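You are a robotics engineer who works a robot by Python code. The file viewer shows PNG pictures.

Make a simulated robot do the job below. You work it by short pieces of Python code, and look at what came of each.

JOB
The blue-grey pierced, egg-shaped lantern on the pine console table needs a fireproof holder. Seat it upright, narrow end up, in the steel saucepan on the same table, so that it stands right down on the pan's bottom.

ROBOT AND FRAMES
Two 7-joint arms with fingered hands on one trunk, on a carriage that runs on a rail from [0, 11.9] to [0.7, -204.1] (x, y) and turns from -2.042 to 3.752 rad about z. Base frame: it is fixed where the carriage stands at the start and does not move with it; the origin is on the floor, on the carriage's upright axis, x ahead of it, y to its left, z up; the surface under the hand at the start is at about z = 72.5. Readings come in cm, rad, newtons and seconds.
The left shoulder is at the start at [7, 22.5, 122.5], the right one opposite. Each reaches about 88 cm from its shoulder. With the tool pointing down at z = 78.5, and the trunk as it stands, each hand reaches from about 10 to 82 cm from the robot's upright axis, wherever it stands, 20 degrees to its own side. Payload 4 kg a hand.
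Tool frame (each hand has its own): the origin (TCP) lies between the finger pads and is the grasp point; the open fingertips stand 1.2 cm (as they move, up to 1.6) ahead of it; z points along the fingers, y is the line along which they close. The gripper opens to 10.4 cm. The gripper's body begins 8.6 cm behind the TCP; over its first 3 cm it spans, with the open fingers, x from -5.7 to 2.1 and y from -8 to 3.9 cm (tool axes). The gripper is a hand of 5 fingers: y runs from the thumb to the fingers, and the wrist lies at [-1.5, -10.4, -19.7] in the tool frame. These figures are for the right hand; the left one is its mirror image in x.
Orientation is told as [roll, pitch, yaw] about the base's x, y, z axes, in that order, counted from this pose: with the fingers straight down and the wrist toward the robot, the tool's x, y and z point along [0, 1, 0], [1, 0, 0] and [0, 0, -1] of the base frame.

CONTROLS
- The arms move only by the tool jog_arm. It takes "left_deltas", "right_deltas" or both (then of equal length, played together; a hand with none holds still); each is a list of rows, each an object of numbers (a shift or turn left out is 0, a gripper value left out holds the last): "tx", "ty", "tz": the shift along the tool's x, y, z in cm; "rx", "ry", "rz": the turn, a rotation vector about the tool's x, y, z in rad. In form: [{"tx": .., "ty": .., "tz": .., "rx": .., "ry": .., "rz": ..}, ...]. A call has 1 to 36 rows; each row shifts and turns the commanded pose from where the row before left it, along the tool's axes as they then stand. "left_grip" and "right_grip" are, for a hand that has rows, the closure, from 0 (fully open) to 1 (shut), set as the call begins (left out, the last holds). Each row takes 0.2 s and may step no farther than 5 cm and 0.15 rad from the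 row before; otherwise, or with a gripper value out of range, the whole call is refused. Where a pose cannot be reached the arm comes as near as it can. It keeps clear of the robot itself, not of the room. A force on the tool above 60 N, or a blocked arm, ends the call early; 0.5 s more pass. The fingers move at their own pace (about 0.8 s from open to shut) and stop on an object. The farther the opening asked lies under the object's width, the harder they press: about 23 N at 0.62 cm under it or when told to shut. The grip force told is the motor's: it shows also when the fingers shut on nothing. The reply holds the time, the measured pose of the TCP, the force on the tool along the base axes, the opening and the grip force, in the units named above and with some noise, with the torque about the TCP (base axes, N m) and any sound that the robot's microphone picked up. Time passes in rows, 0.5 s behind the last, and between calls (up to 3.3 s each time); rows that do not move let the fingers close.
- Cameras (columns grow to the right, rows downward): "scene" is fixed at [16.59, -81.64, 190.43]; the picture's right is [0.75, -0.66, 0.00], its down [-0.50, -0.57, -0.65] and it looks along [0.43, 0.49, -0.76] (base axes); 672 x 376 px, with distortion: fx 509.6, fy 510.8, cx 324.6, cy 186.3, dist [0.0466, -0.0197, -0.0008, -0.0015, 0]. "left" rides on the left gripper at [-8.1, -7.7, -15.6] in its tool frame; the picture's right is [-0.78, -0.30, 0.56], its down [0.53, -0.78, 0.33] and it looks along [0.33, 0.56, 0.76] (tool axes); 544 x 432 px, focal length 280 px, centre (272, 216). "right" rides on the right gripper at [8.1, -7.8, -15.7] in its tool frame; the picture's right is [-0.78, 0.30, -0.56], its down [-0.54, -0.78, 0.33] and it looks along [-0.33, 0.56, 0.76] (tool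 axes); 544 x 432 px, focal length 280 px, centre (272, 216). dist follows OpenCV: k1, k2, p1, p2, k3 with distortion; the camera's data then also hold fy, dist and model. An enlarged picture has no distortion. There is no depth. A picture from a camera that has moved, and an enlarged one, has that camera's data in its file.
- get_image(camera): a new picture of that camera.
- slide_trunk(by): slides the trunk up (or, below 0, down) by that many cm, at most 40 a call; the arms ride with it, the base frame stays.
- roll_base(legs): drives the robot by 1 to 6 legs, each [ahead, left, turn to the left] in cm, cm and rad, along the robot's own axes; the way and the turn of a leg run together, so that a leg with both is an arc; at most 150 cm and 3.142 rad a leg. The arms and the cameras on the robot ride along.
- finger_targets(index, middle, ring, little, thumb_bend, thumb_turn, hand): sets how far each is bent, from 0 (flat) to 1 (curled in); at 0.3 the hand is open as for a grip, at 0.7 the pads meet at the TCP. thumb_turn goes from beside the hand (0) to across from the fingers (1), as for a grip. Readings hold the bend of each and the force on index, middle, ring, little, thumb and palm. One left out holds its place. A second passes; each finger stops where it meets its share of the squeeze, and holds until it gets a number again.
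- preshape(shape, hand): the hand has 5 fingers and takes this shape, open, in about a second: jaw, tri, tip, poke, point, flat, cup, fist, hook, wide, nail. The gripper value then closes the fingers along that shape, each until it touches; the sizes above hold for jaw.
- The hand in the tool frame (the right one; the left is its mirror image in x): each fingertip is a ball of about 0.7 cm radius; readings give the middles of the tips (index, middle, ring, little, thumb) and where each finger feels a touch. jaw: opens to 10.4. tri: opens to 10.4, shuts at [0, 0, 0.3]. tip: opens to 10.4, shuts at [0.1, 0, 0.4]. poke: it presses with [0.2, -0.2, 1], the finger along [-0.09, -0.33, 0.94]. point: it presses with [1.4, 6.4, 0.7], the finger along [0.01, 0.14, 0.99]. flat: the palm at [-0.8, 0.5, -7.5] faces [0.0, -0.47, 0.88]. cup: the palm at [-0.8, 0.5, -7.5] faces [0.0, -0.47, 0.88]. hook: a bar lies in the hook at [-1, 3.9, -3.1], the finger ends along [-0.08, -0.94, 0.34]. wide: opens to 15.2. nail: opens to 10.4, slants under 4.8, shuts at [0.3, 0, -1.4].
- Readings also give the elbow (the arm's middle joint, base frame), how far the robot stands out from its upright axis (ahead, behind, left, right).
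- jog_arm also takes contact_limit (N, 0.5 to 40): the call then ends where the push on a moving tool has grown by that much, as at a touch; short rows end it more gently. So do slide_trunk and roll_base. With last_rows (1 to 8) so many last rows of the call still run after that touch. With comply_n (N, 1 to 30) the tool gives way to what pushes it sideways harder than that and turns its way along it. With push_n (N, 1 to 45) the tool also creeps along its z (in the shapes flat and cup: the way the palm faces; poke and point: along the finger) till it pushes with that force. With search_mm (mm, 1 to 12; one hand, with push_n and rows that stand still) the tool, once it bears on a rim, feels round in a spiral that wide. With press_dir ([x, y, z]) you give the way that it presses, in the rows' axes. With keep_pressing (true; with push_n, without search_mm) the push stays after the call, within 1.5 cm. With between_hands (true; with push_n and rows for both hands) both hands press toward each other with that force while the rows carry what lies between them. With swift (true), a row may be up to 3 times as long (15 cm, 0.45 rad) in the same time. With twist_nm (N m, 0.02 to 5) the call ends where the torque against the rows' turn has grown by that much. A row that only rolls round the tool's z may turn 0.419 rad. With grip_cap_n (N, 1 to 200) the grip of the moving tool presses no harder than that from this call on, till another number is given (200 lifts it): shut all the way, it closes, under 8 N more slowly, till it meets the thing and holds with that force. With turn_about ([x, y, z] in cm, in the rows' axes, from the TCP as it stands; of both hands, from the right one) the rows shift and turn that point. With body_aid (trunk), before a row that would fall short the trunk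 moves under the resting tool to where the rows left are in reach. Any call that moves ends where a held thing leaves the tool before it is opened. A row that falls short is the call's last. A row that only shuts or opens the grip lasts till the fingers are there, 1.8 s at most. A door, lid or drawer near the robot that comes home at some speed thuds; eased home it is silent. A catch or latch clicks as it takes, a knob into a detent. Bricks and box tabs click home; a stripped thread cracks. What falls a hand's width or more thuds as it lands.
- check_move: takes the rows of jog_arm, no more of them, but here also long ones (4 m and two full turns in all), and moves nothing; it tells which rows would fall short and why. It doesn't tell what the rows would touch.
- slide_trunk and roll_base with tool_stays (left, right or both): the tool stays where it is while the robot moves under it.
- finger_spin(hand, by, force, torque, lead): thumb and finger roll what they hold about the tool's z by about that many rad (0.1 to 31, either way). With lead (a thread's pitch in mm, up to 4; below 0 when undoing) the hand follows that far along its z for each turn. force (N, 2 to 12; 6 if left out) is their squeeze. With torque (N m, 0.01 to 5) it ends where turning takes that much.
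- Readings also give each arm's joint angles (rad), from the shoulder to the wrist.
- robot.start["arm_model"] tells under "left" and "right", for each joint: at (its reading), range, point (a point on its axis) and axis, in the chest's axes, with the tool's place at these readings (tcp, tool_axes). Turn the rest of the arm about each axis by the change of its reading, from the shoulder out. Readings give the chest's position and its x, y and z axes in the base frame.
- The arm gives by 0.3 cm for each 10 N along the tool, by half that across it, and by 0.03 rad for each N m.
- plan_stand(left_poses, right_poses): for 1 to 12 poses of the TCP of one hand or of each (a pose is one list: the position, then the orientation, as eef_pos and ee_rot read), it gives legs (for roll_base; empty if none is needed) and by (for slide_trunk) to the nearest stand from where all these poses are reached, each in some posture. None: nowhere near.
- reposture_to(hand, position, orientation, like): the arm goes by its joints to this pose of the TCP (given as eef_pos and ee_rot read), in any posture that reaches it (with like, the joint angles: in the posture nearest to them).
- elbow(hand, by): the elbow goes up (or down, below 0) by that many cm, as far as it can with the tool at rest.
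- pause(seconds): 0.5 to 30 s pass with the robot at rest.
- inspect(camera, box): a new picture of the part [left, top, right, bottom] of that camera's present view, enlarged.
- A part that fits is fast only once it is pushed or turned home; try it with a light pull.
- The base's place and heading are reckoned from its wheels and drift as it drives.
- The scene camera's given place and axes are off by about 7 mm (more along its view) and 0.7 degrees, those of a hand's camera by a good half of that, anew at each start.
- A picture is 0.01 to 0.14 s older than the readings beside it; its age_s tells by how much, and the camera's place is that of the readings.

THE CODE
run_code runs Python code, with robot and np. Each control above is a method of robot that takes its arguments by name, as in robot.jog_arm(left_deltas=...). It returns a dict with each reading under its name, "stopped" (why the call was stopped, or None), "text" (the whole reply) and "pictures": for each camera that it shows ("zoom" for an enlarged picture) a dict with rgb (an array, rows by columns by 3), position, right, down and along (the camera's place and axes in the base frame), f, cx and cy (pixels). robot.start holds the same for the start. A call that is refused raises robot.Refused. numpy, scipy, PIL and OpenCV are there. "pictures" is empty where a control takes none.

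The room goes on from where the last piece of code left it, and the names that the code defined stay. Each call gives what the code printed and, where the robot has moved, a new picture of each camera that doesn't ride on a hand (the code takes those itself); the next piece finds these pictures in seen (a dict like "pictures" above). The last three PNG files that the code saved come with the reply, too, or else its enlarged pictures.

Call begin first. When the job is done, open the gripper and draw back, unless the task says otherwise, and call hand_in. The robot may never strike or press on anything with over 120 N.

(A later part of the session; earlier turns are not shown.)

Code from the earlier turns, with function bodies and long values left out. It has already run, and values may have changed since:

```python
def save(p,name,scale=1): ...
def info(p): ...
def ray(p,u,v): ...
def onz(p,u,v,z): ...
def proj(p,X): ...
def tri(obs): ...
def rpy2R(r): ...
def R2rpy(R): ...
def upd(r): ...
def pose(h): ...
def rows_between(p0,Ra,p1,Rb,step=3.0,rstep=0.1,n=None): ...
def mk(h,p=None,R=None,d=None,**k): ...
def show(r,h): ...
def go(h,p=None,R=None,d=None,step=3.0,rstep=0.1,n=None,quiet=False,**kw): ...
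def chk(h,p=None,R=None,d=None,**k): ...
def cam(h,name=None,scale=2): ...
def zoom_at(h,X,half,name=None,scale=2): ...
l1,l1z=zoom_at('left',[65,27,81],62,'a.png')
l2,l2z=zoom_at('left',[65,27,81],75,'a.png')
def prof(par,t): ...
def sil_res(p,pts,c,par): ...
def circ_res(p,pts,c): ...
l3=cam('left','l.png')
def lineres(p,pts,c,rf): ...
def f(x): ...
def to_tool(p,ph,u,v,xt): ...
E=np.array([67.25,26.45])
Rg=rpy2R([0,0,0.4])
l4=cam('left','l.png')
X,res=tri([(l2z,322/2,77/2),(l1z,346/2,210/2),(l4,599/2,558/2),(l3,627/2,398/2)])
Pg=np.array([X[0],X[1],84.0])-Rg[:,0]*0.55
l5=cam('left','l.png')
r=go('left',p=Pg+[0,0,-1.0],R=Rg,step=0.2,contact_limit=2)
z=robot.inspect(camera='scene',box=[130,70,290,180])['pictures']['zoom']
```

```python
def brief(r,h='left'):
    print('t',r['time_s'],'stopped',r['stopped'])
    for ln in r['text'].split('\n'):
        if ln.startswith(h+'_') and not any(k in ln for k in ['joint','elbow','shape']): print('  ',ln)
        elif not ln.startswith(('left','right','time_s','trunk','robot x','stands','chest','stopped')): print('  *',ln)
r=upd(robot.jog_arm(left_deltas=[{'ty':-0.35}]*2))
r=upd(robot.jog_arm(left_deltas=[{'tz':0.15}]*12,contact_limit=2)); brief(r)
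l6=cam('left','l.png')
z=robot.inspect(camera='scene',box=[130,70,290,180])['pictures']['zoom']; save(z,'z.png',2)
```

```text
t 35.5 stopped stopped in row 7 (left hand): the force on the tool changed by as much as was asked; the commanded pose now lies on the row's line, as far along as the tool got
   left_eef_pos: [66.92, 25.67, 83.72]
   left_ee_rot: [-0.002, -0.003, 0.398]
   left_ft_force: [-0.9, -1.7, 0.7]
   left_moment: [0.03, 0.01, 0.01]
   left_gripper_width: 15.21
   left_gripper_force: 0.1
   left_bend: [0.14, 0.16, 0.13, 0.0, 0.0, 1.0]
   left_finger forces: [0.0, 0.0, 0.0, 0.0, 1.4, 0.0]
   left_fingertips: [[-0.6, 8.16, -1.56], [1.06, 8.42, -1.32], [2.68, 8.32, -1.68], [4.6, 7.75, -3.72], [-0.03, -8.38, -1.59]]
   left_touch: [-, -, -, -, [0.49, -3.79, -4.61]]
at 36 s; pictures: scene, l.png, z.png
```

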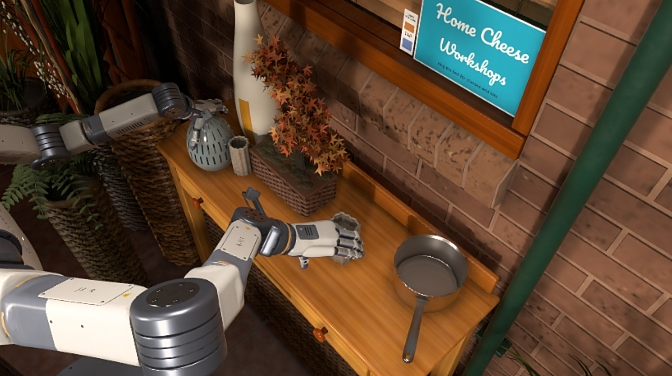

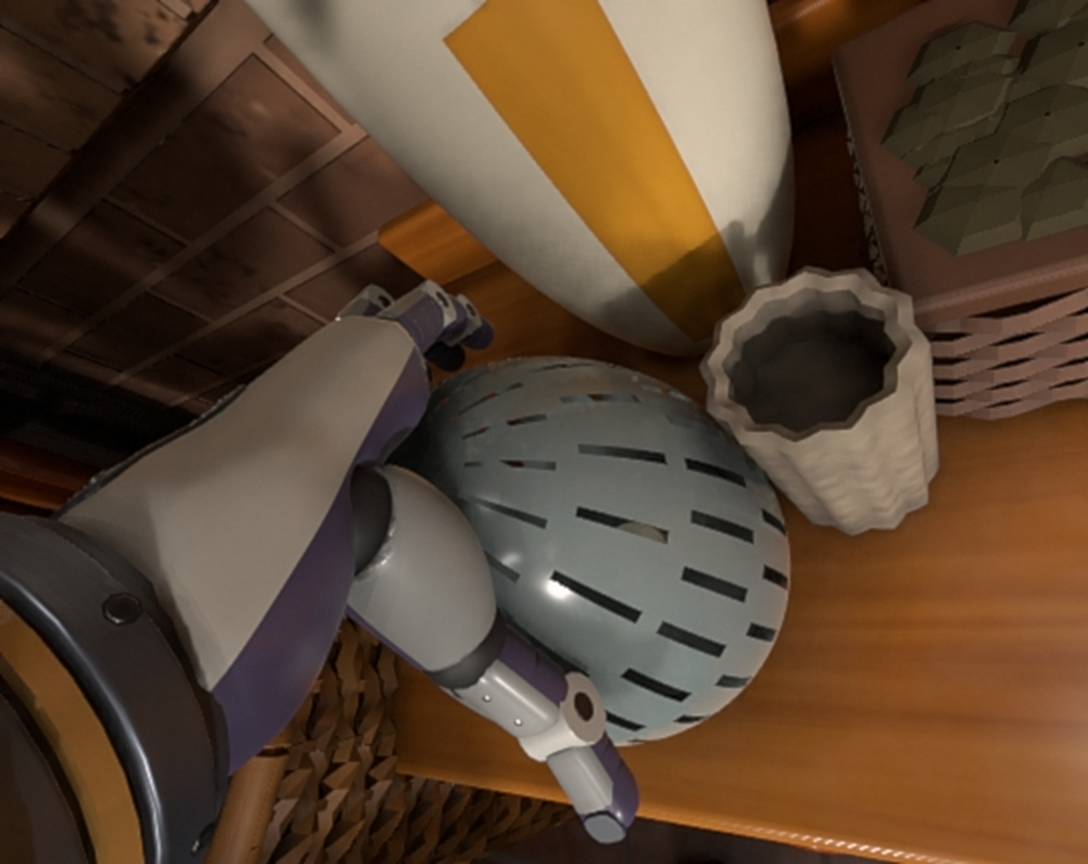

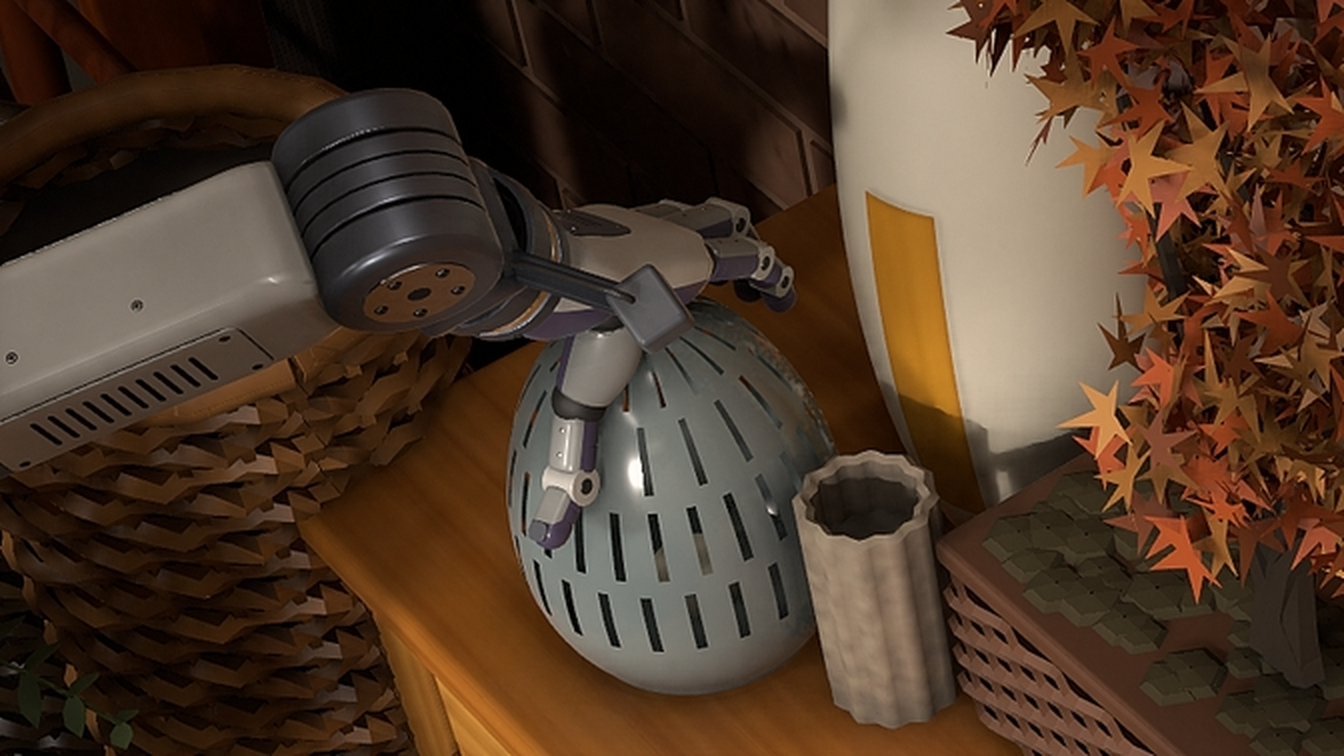

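```python
r=upd(robot.jog_arm(left_deltas=[{'tz':-0.2}]))
r=upd(robot.jog_arm(left_deltas=[{}]*8,left_grip=1.0,grip_cap_n=4)); brief(r)
l6=cam('left','l.png')
z=robot.inspect(camera='scene',box=[130,70,290,180])['pictures']['zoom']; save(z,'z.png',2)
```

```text
t 39.0 stopped None
   left_eef_pos: [67.17, 25.91, 83.93]
   left_ee_rot: [-0.003, -0.007, 0.397]
   left_ft_force: [2.0, 1.2, 2.7]
   left_mean force: [0.62, 0.35, 1.34]
   left_moment: [0.01, -0.11, -0.09]
   left_gripper_width: 13.64
   left_gripper_force: 4.3
   left_bend: [0.26, 0.25, 0.27, 0.29, 0.0, 1.0]
   left_finger forces: [2.4, 1.0, 0.4, 0.0, 2.2, 0.1]
   left_fingertips: [[-0.65, 6.59, -0.14], [1.13, 6.75, -0.09], [2.75, 6.37, -0.24], [4.22, 5.94, -2.14], [-0.04, -8.05, -1.31]]
   left_touch: [[-0.46, 6.15, 0.07], [0.98, 6.17, 0.1], [2.51, 5.88, 0.04], -, [0.34, -3.71, -4.48]]
at 39 s; pictures: scene, l.png, z.png
```

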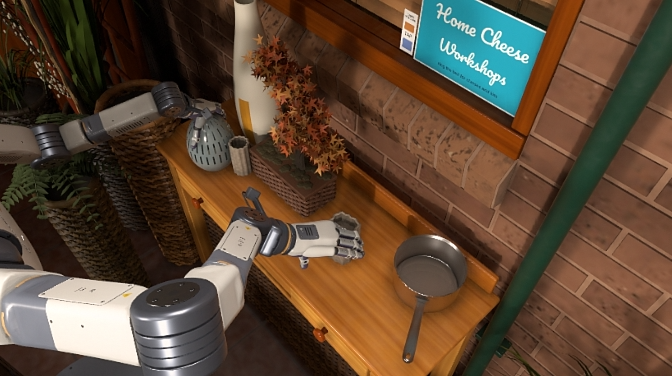

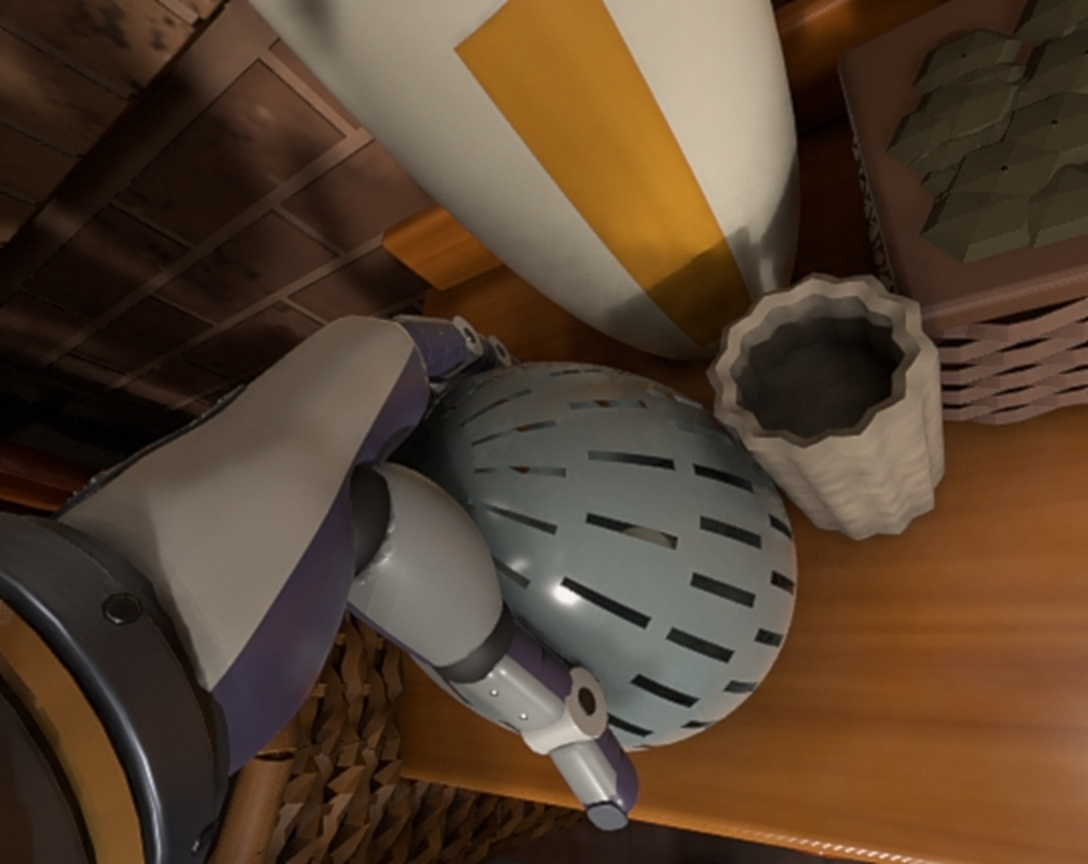

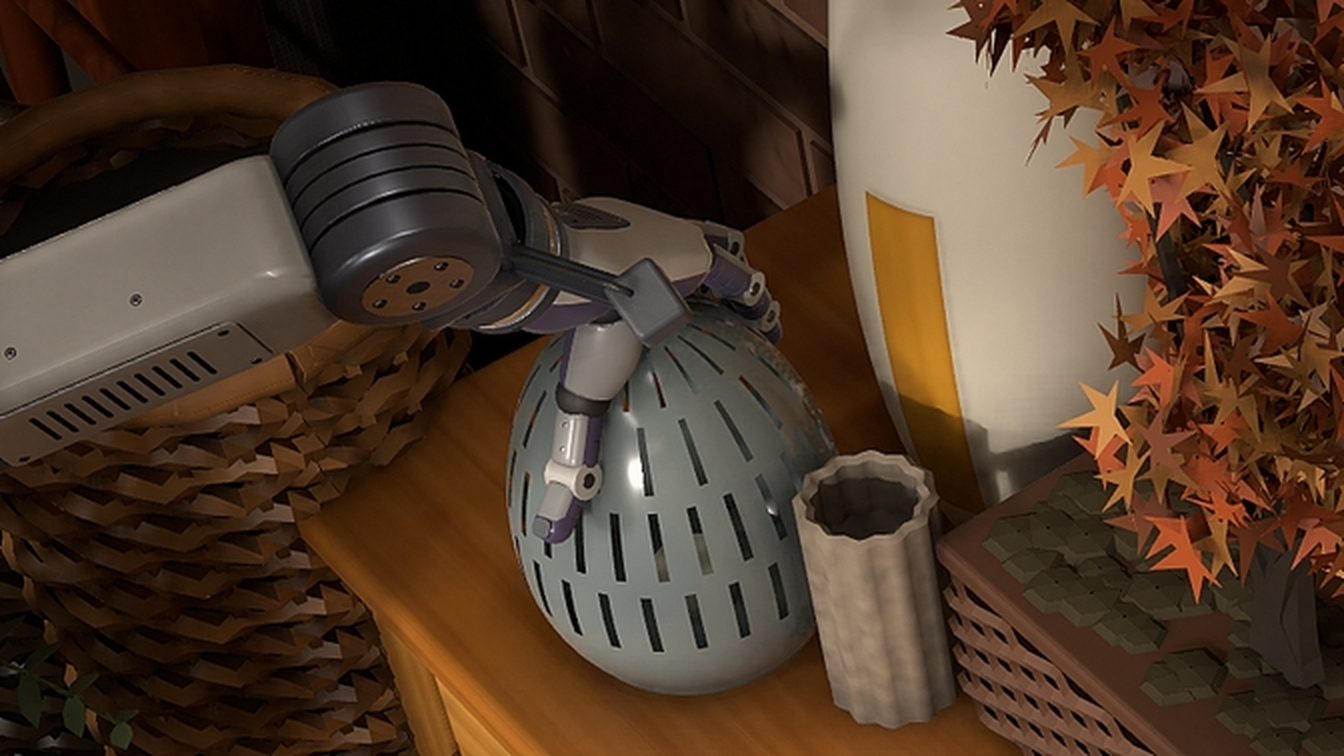

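```python
r=upd(robot.jog_arm(left_deltas=[{}]*3,left_grip=0.0))
r=upd(robot.jog_arm(left_deltas=[{'ty':-0.35}]*2+[{}]*2,contact_limit=3)); brief(r)
r=upd(robot.jog_arm(left_deltas=[{}]*10,left_grip=1.0,grip_cap_n=4)); brief(r)
l6=cam('left','l.png')
z=robot.inspect(camera='scene',box=[130,70,290,180])['pictures']['zoom']; save(z,'z.png',2)
```

```text
t 41.6 stopped None
   left_eef_pos: [66.37, 25.57, 83.72]
   left_ee_rot: [-0.002, -0.002, 0.398]
   left_ft_force: [-0.1, 0.2, 0.0]
   left_mean force: [0.14, -0.31, -0.09]
   left_moment: [-0.03, 0.01, 0.04]
   left_gripper_width: 15.18
   left_gripper_force: 0.0
   left_bend: [0.14, 0.16, 0.13, 0.0, 0.0, 1.0]
   left_finger forces: [0.0, 0.0, 0.1, 0.0, 0.0, 0.0]
   left_fingertips: [[-0.76, 8.26, -1.53], [1.04, 8.3, -1.33], [2.68, 8.39, -1.7], [4.6, 7.74, -3.82], [0.03, -8.47, -1.5]]
t 46.4 stopped None
   left_eef_pos: [66.34, 25.55, 83.82]
   left_ee_rot: [-0.004, -0.007, 0.397]
   left_ft_force: [2.4, 1.1, 1.9]
   left_mean force: [1.79, 0.96, 1.13]
   left_moment: [0.06, -0.13, -0.02]
   left_gripper_width: 12.8
   left_gripper_force: 4.0
   left_bend: [0.22, 0.22, 0.23, 0.19, 0.02, 1.0]
   left_finger forces: [1.8, 0.7, 0.9, 0.0, 0.3, 0.1]
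   left_fingertips: [[-0.62, 7.27, -0.65], [1.07, 7.42, -0.62], [2.73, 6.94, -0.57], [4.19, 6.58, -2.49], [0.05, -6.39, -0.13]]
   left_touch: [[-0.5, 6.8, -0.39], [1.1, 6.77, -0.3], [2.64, 6.48, -0.23], -, -]
at 46 s; pictures: scene, l.png, z.png
```

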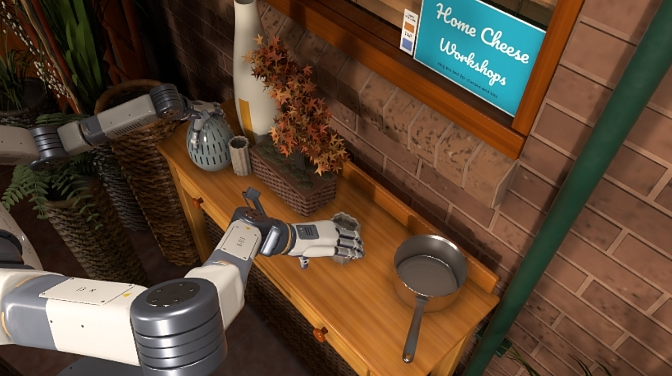

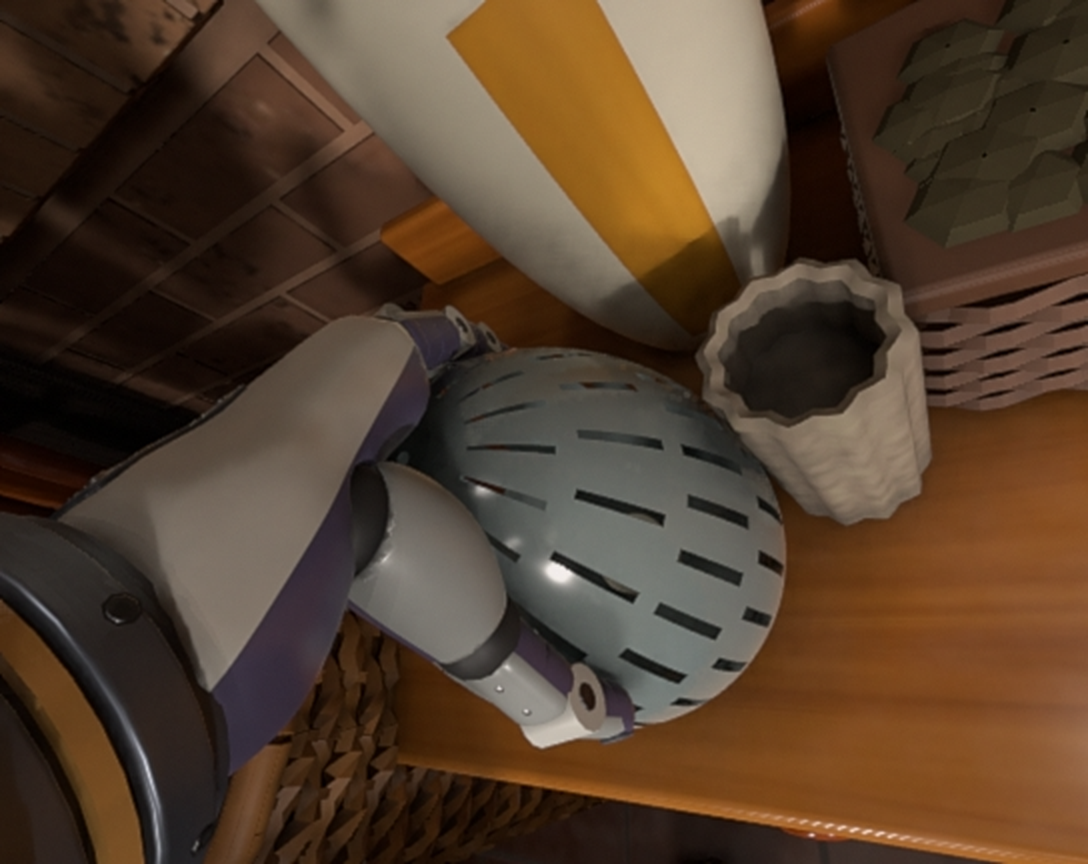

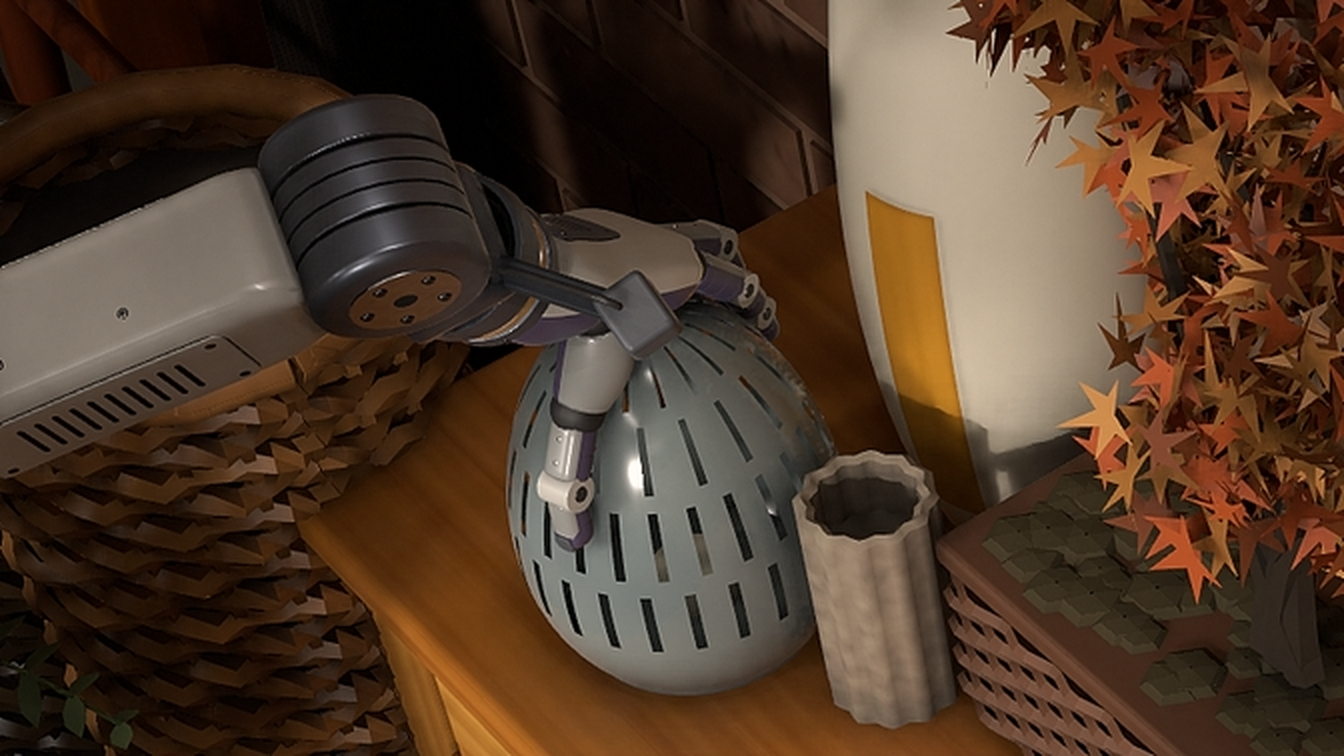

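```python
r=upd(robot.jog_arm(left_deltas=[{}]*8,left_grip=1.0,grip_cap_n=10)); brief(r)
l6=cam('left','l.png')
```

```text
t 48.1 stopped None
   left_eef_pos: [66.33, 25.55, 83.85]
   left_ee_rot: [-0.004, -0.005, 0.396]
   left_ft_force: [1.9, 1.2, 3.3]
   left_mean force: [2.51, 1.18, 2.41]
   left_moment: [0.02, -0.08, 0.0]
   left_gripper_width: 12.8
   left_gripper_force: 10.0
   left_bend: [0.23, 0.22, 0.24, 0.19, 0.03, 1.0]
   left_finger forces: [4.7, 1.7, 1.3, 0.0, 5.0, 0.1]
   left_fingertips: [[-0.61, 7.19, -0.61], [1.14, 7.29, -0.51], [2.82, 6.99, -0.46], [4.19, 6.58, -2.49], [-0.03, -6.23, -0.05]]
   left_touch: [[-0.55, 6.72, -0.41], [1.05, 6.79, -0.28], [2.53, 6.38, -0.28], -, [-0.02, -5.7, 0.18]]
at 48 s; pictures: scene, l.png
```

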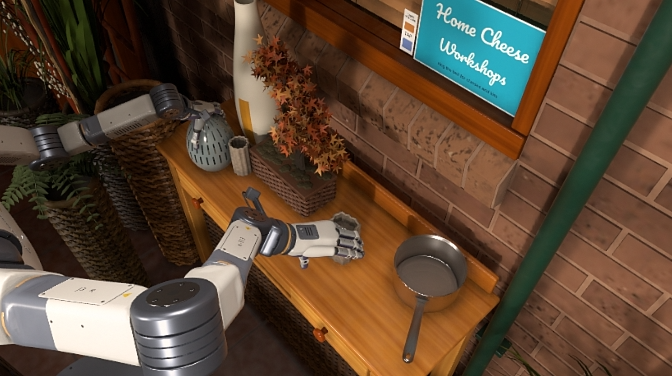

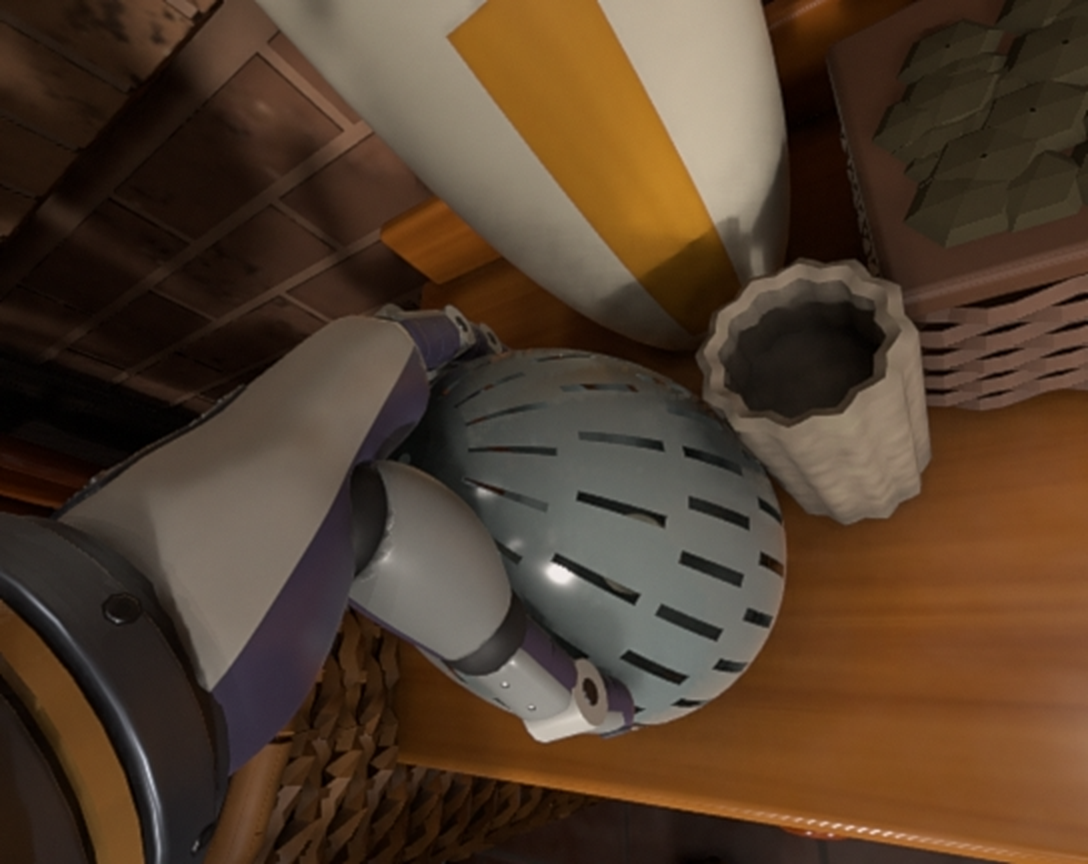

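```python
r=upd(robot.jog_arm(left_deltas=[{}]*6,left_grip=1.0,grip_cap_n=25)); brief(r)
la=cam('left')
for i in range(3):
    r=upd(robot.jog_arm(left_deltas=[{'tz':-0.15}]*2+[{}]*3)); brief(r)
lb=cam('left','l.png')
z=robot.inspect(camera='scene',box=[130,70,290,180])['pictures']['zoom']; save(z,'z.png',2)
```

```text
t 49.4 stopped None
   left_eef_pos: [66.31, 25.57, 83.93]
   left_ee_rot: [-0.004, -0.005, 0.396]
   left_ft_force: [1.0, 2.0, 2.9]
   left_mean force: [1.88, 0.96, 2.75]
   left_moment: [0.01, -0.05, -0.02]
   left_gripper_width: 12.76
   left_gripper_force: 22.8
   left_bend: [0.23, 0.23, 0.24, 0.24, 0.03, 0.99]
   left_finger forces: [10.2, 4.9, 3.0, 0.1, 15.9, 0.0]
   left_fingertips: [[-0.58, 7.06, -0.5], [1.11, 7.18, -0.48], [2.82, 6.99, -0.46], [4.16, 6.2, -2.21], [0.02, -6.09, -0.14]]
   left_touch: [[-0.54, 6.72, -0.27], [1.08, 6.79, -0.3], [2.62, 6.42, -0.27], -, [-0.04, -5.59, 0.08]]
t 50.5 stopped None
   left_eef_pos: [66.38, 25.56, 83.91]
   left_ee_rot: [-0.004, -0.003, 0.396]
   left_ft_force: [0.2, -0.4, -2.0]
   left_mean force: [1.0, 0.39, -1.17]
   left_moment: [-0.01, -0.04, 0.05]
   left_gripper_width: 12.71
   left_gripper_force: 23.3
   left_bend: [0.24, 0.23, 0.24, 0.23, 0.02, 0.99]
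   left_finger forces: [9.5, 4.6, 2.7, 0.1, 15.5, 0.1]
   left_fingertips: [[-0.58, 7.06, -0.5], [1.11, 7.18, -0.48], [2.77, 6.88, -0.47], [4.12, 6.24, -2.3], [0.02, -6.09, -0.14]]
   left_touch: [[-0.43, 6.64, -0.35], [1.05, 6.78, -0.28], [2.59, 6.39, -0.31], -, [-0.01, -5.68, 0.06]]
t 51.7 stopped None
   left_eef_pos: [66.34, 25.45, 84.09]
   left_ee_rot: [-0.003, -0.001, 0.396]
   left_ft_force: [0.0, -0.6, -3.7]
   left_mean force: [0.26, -0.31, -4.31]
   left_moment: [-0.01, 0.06, 0.06]
   left_gripper_width: 12.63
   left_gripper_force: 23.0
   left_bend: [0.24, 0.24, 0.25, 0.22, 0.03, 0.99]
   left_finger forces: [8.7, 3.8, 2.6, 0.1, 15.1, 0.0]
   left_fingertips: [[-0.64, 7.05, -0.4], [1.06, 7.07, -0.46], [2.79, 6.72, -0.58], [4.23, 6.29, -2.37], [0.02, -6.09, -0.14]]
   left_touch: [[-0.51, 6.64, -0.28], [1.07, 6.6, -0.24], [2.59, 6.32, -0.29], -, [0.11, -5.58, 0.08]]
t 52.8 stopped None
   left_eef_pos: [66.51, 25.56, 84.46]
   left_ee_rot: [-0.003, -0.001, 0.396]
   left_ft_force: [0.6, 0.5, -2.1]
   left_mean force: [0.34, -0.01, -2.88]
   left_moment: [-0.05, 0.11, -0.02]
   left_gripper_width: 12.54
   left_gripper_force: 22.4
   left_bend: [0.25, 0.24, 0.26, 0.21, 0.07, 0.98]
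   left_finger forces: [8.4, 3.3, 2.0, 0.0, 13.6, 0.1]
   left_fingertips: [[-0.67, 6.9, -0.38], [1.11, 6.92, -0.41], [2.65, 6.65, -0.51], [4.31, 6.36, -2.44], [0.07, -5.98, 0.0]]
   left_touch: [[-0.59, 6.45, -0.2], [1.01, 6.6, -0.16], [2.53, 6.22, -0.32], -, [0.02, -5.46, 0.22]]
at 53 s; pictures: scene, l.png, z.png
```

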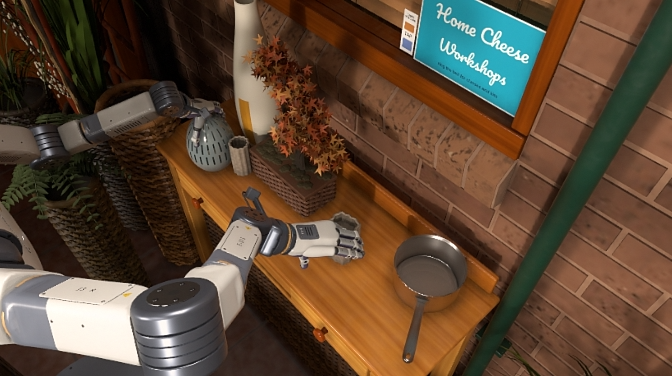

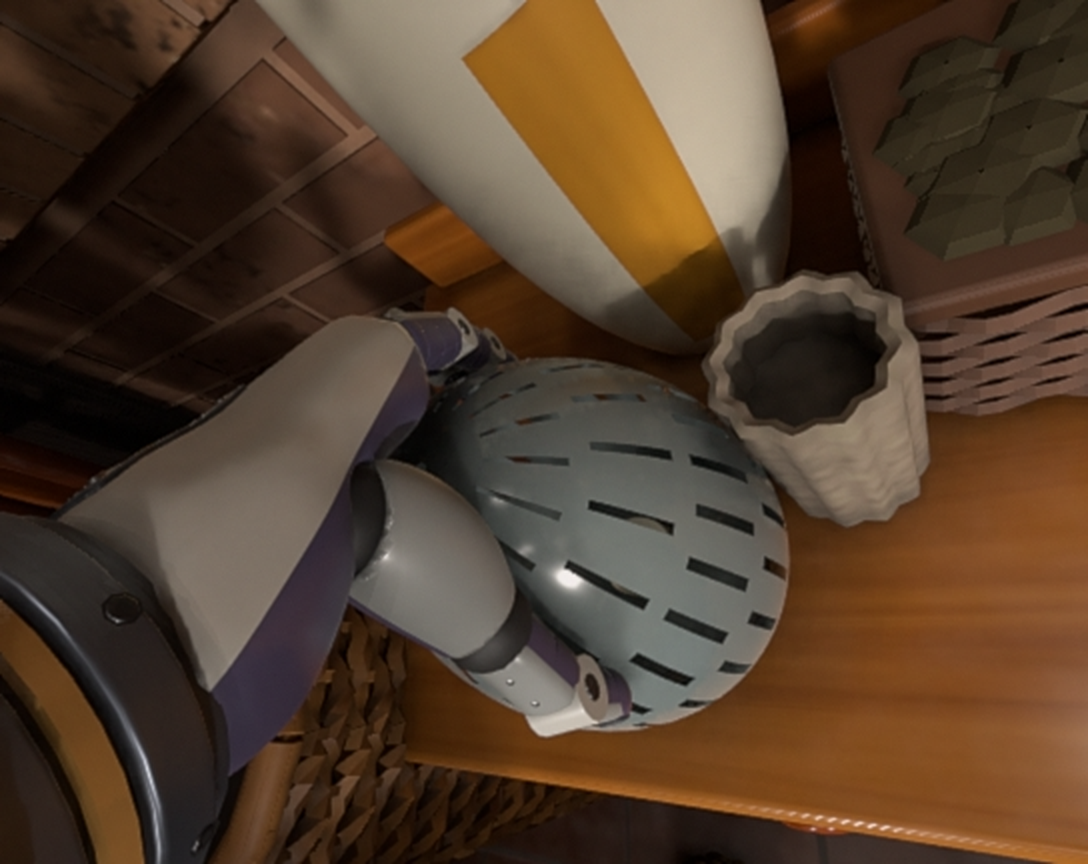

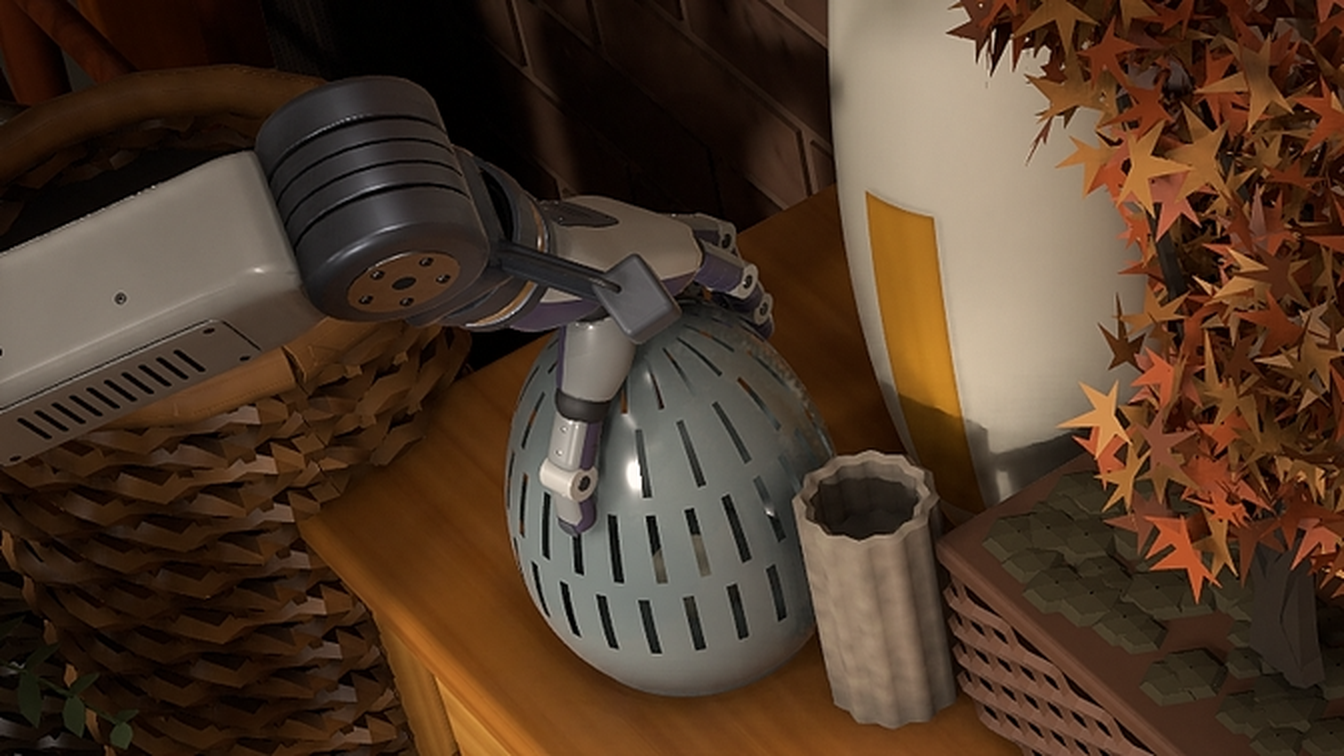

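```python
r=upd(robot.jog_arm(left_deltas=[{}]*4,left_grip=1.0,grip_cap_n=4))
r=upd(robot.jog_arm(left_deltas=[{}]*3,left_grip=0.0))
r=go('left',p=[66.35,25.5,83.55],step=0.2,contact_limit=2,quiet=True); brief(r)
r=upd(robot.jog_arm(left_deltas=[{}]*10,left_grip=1.0,grip_cap_n=5)); 
r=upd(robot.jog_arm(left_deltas=[{}]*6,left_grip=1.0,grip_cap_n=25)); brief(r)
r=upd(robot.jog_arm(left_deltas=[{'tz':-0.12}]*2+[{}]*3)); brief(r)
r=go('left',d=[-1.3,0.25,0],step=0.15,quiet=True); brief(r)
lb=cam('left','l.png')
z=robot.inspect(camera='scene',box=[130,70,290,180])['pictures']['zoom']; save(z,'z.png',2)
```

```text
t 56.9 stopped None
   left_eef_pos: [66.3, 25.56, 83.87]
   left_ee_rot: [-0.004, -0.003, 0.395]
   left_ft_force: [-0.5, -1.1, -0.8]
   left_moment: [0.02, 0.01, 0.02]
   left_gripper_width: 15.15
   left_gripper_force: 0.0
   left_bend: [0.14, 0.16, 0.13, 0.02, 0.0, 1.0]
   left_finger forces: [0.0, 0.0, 0.1, 0.0, 0.0, 0.1]
   left_fingertips: [[-0.6, 8.19, -1.34], [1.13, 8.35, -1.3], [2.67, 8.31, -1.71], [4.54, 7.47, -3.57], [0.01, -8.28, -1.56]]
t 62.2 stopped None
   left_eef_pos: [66.33, 25.54, 83.79]
   left_ee_rot: [-0.004, -0.003, 0.403]
   left_ft_force: [2.7, 0.9, 3.3]
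   left_mean force: [2.21, 0.8, 2.49]
   left_moment: [-0.01, 0.07, -0.08]
   left_gripper_width: 12.71
   left_gripper_force: 23.0
   left_bend: [0.23, 0.23, 0.24, 0.2, 0.01, 1.0]
   left_finger forces: [10.0, 4.7, 2.3, 0.0, 15.2, 0.0]
   left_fingertips: [[-0.6, 7.15, -0.46], [1.12, 7.23, -0.55], [2.84, 6.87, -0.63], [4.35, 6.49, -2.36], [-0.01, -6.17, -0.14]]
   left_touch: [[-0.46, 6.72, -0.41], [1.08, 6.81, -0.33], [2.62, 6.38, -0.24], -, [0.0, -5.68, 0.09]]
t 63.9 stopped None
   left_eef_pos: [66.29, 25.52, 83.83]
   left_ee_rot: [-0.002, -0.003, 0.405]
   left_ft_force: [1.2, 0.6, -2.8]
   left_mean force: [1.09, 0.72, -1.09]
   left_moment: [-0.02, 0.0, 0.05]
   left_gripper_width: 12.73
   left_gripper_force: 22.9
   left_bend: [0.23, 0.23, 0.24, 0.2, 0.0, 1.0]
   left_finger forces: [9.8, 4.4, 3.3, 0.1, 15.7, 0.0]
   left_fingertips: [[-0.6, 7.15, -0.46], [1.12, 7.23, -0.55], [2.68, 6.93, -0.46], [4.35, 6.49, -2.36], [-0.01, -6.17, -0.14]]
   left_touch: [[-0.5, 6.66, -0.35], [1.11, 6.68, -0.34], [2.5, 6.44, -0.28], -, [-0.01, -5.73, 0.19]]
t 66.0 stopped None
   left_eef_pos: [65.12, 25.71, 83.99]
   left_ee_rot: [-0.004, -0.005, 0.405]
   left_ft_force: [2.4, -1.9, -0.7]
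   left_moment: [0.04, -0.04, -0.01]
   left_gripper_width: 12.72
   left_gripper_force: 23.2
   left_bend: [0.24, 0.23, 0.24, 0.2, 0.0, 1.0]
   left_finger forces: [10.0, 4.4, 2.9, 0.0, 14.9, 0.0]
   left_fingertips: [[-0.71, 7.07, -0.55], [1.12, 7.23, -0.55], [2.66, 6.76, -0.52], [4.35, 6.49, -2.36], [0.0, -6.06, -0.08]]
   left_touch: [[-0.65, 6.63, -0.2], [0.98, 6.67, -0.26], [2.52, 6.44, -0.34], -, [-0.08, -5.69, 0.12]]
at 66 s; pictures: scene, l.png, z.png
```

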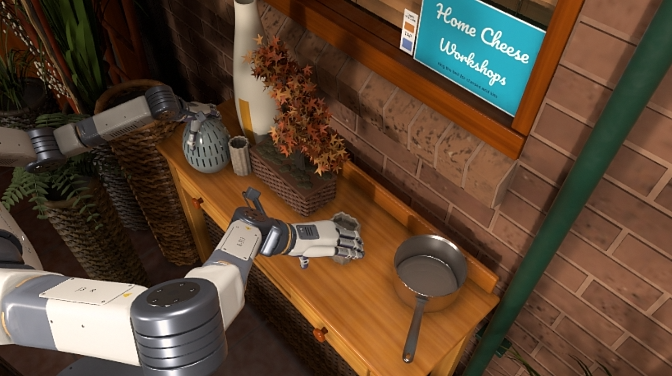

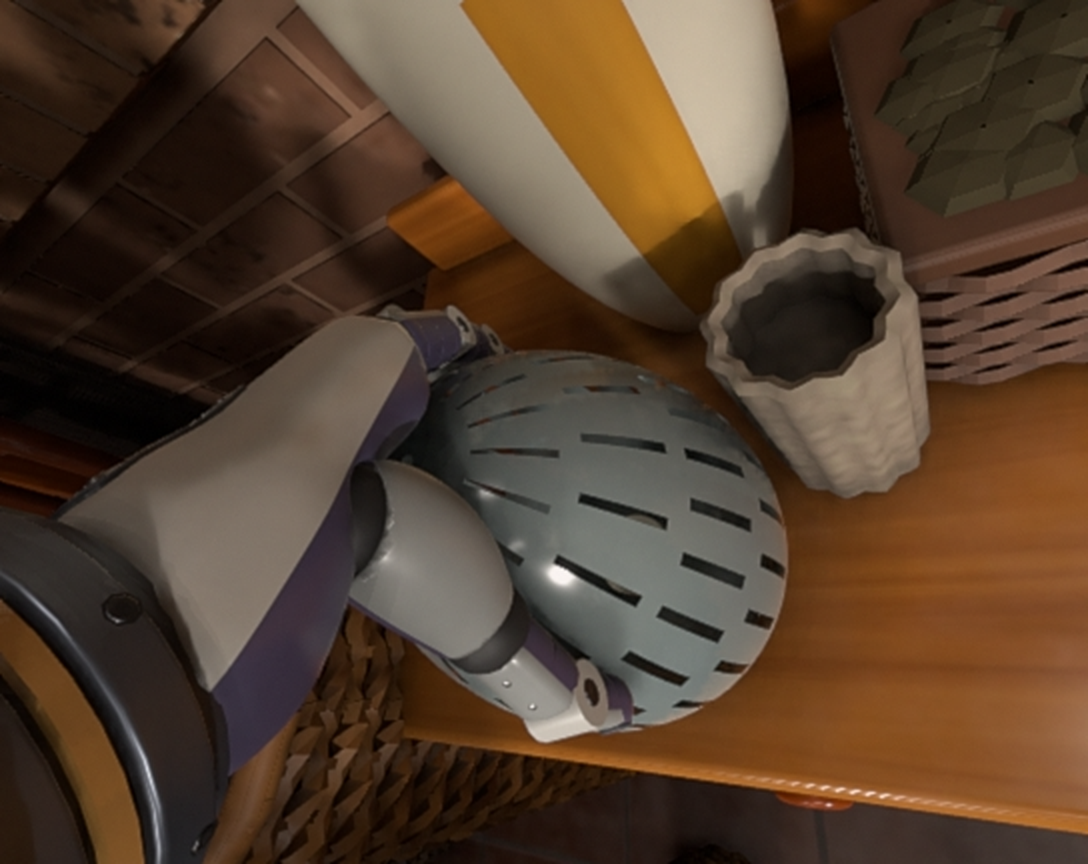

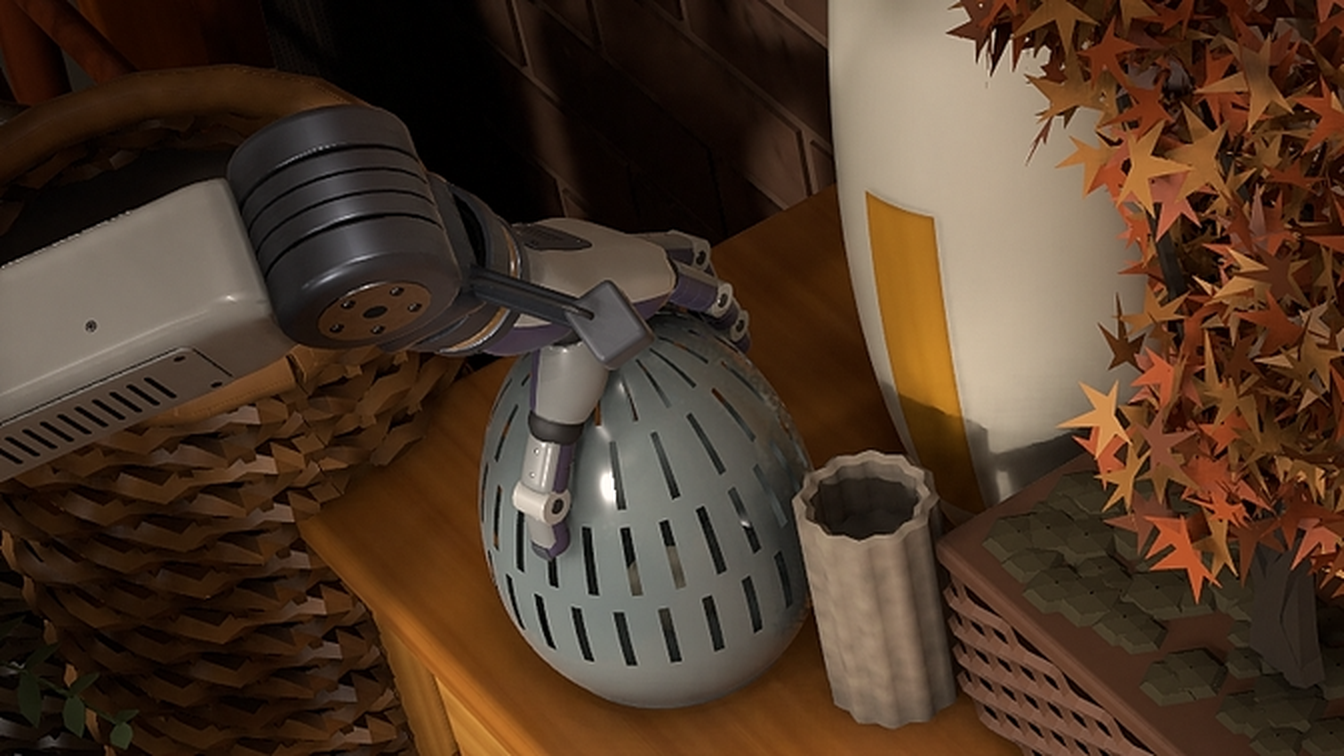

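```python
r=go('left',d=[-2.3,0.9,0],step=0.15,quiet=True); brief(r)
Pl,Rl=pose('left')
r=upd(robot.jog_arm(left_deltas=[{}]*4,left_grip=1.0,grip_cap_n=4)); brief(r)
r=upd(robot.jog_arm(left_deltas=[{}]*3,left_grip=0.0))
r=go('left',d=[0,0,12],step=1.5,quiet=True); brief(r)
print('egg by touch',Pl+Rl@np.array([0.5,0.55,0]))
l7=cam('left','l.png')
z=robot.inspect(camera='scene',box=[130,70,290,180])['pictures']['zoom']; save(z,'z.png',2)
```

```text
t 69.7 stopped None
   left_eef_pos: [63.06, 26.59, 84.13]
   left_ee_rot: [-0.003, -0.008, 0.403]
   left_ft_force: [2.4, -2.0, 2.5]
   left_moment: [0.03, -0.09, -0.04]
   left_gripper_width: 12.72
   left_gripper_force: 23.3
   left_bend: [0.24, 0.23, 0.25, 0.2, 0.0, 0.99]
   left_finger forces: [10.8, 4.3, 2.7, 0.1, 14.9, 0.0]
   left_fingertips: [[-0.57, 6.96, -0.51], [1.09, 7.09, -0.47], [2.66, 6.76, -0.52], [4.35, 6.49, -2.36], [-0.03, -6.08, -0.01]]
   left_touch: [[-0.57, 6.56, -0.26], [0.98, 6.67, -0.3], [2.46, 6.29, -0.36], -, [-0.04, -5.71, 0.13]]
t 71.0 stopped None
   left_eef_pos: [62.9, 26.56, 84.02]
   left_ee_rot: [-0.001, -0.007, 0.402]
   left_ft_force: [1.8, -1.2, 1.9]
   left_mean force: [2.23, -1.53, 1.98]
   left_moment: [0.07, -0.08, -0.12]
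   left_gripper_width: 12.71
   left_gripper_force: 4.4
   left_bend: [0.24, 0.23, 0.24, 0.23, 0.03, 1.0]
   left_finger forces: [2.1, 0.5, 0.6, 0.0, 0.9, 0.0]
   left_fingertips: [[-0.57, 6.96, -0.51], [0.99, 7.11, -0.34], [2.81, 6.8, -0.47], [4.25, 6.2, -2.33], [0.02, -6.37, -0.22]]
   left_touch: [[-0.44, 6.55, -0.27], [1.05, 6.52, -0.2], [2.67, 6.28, -0.2], -, [0.09, -5.82, 0.0]]
t 75.3 stopped None
   left_eef_pos: [62.91, 26.56, 95.86]
   left_ee_rot: [-0.004, -0.005, 0.405]
   left_ft_force: [0.2, -0.2, -0.7]
   left_moment: [-0.02, 0.0, 0.02]
   left_gripper_width: 15.17
   left_gripper_force: 0.0
   left_bend: [0.14, 0.16, 0.12, 0.0, 0.0, 1.0]
   left_finger forces: [0.1, 0.0, 0.0, 0.0, 0.0, 0.1]
   left_fingertips: [[-0.59, 8.21, -1.56], [1.01, 8.32, -1.27], [2.78, 8.4, -1.63], [4.53, 7.58, -3.57], [-0.01, -8.3, -1.69]]
egg by touch [63.37 27.27 84.13]
at 75 s; pictures: scene, l.png, z.png
```

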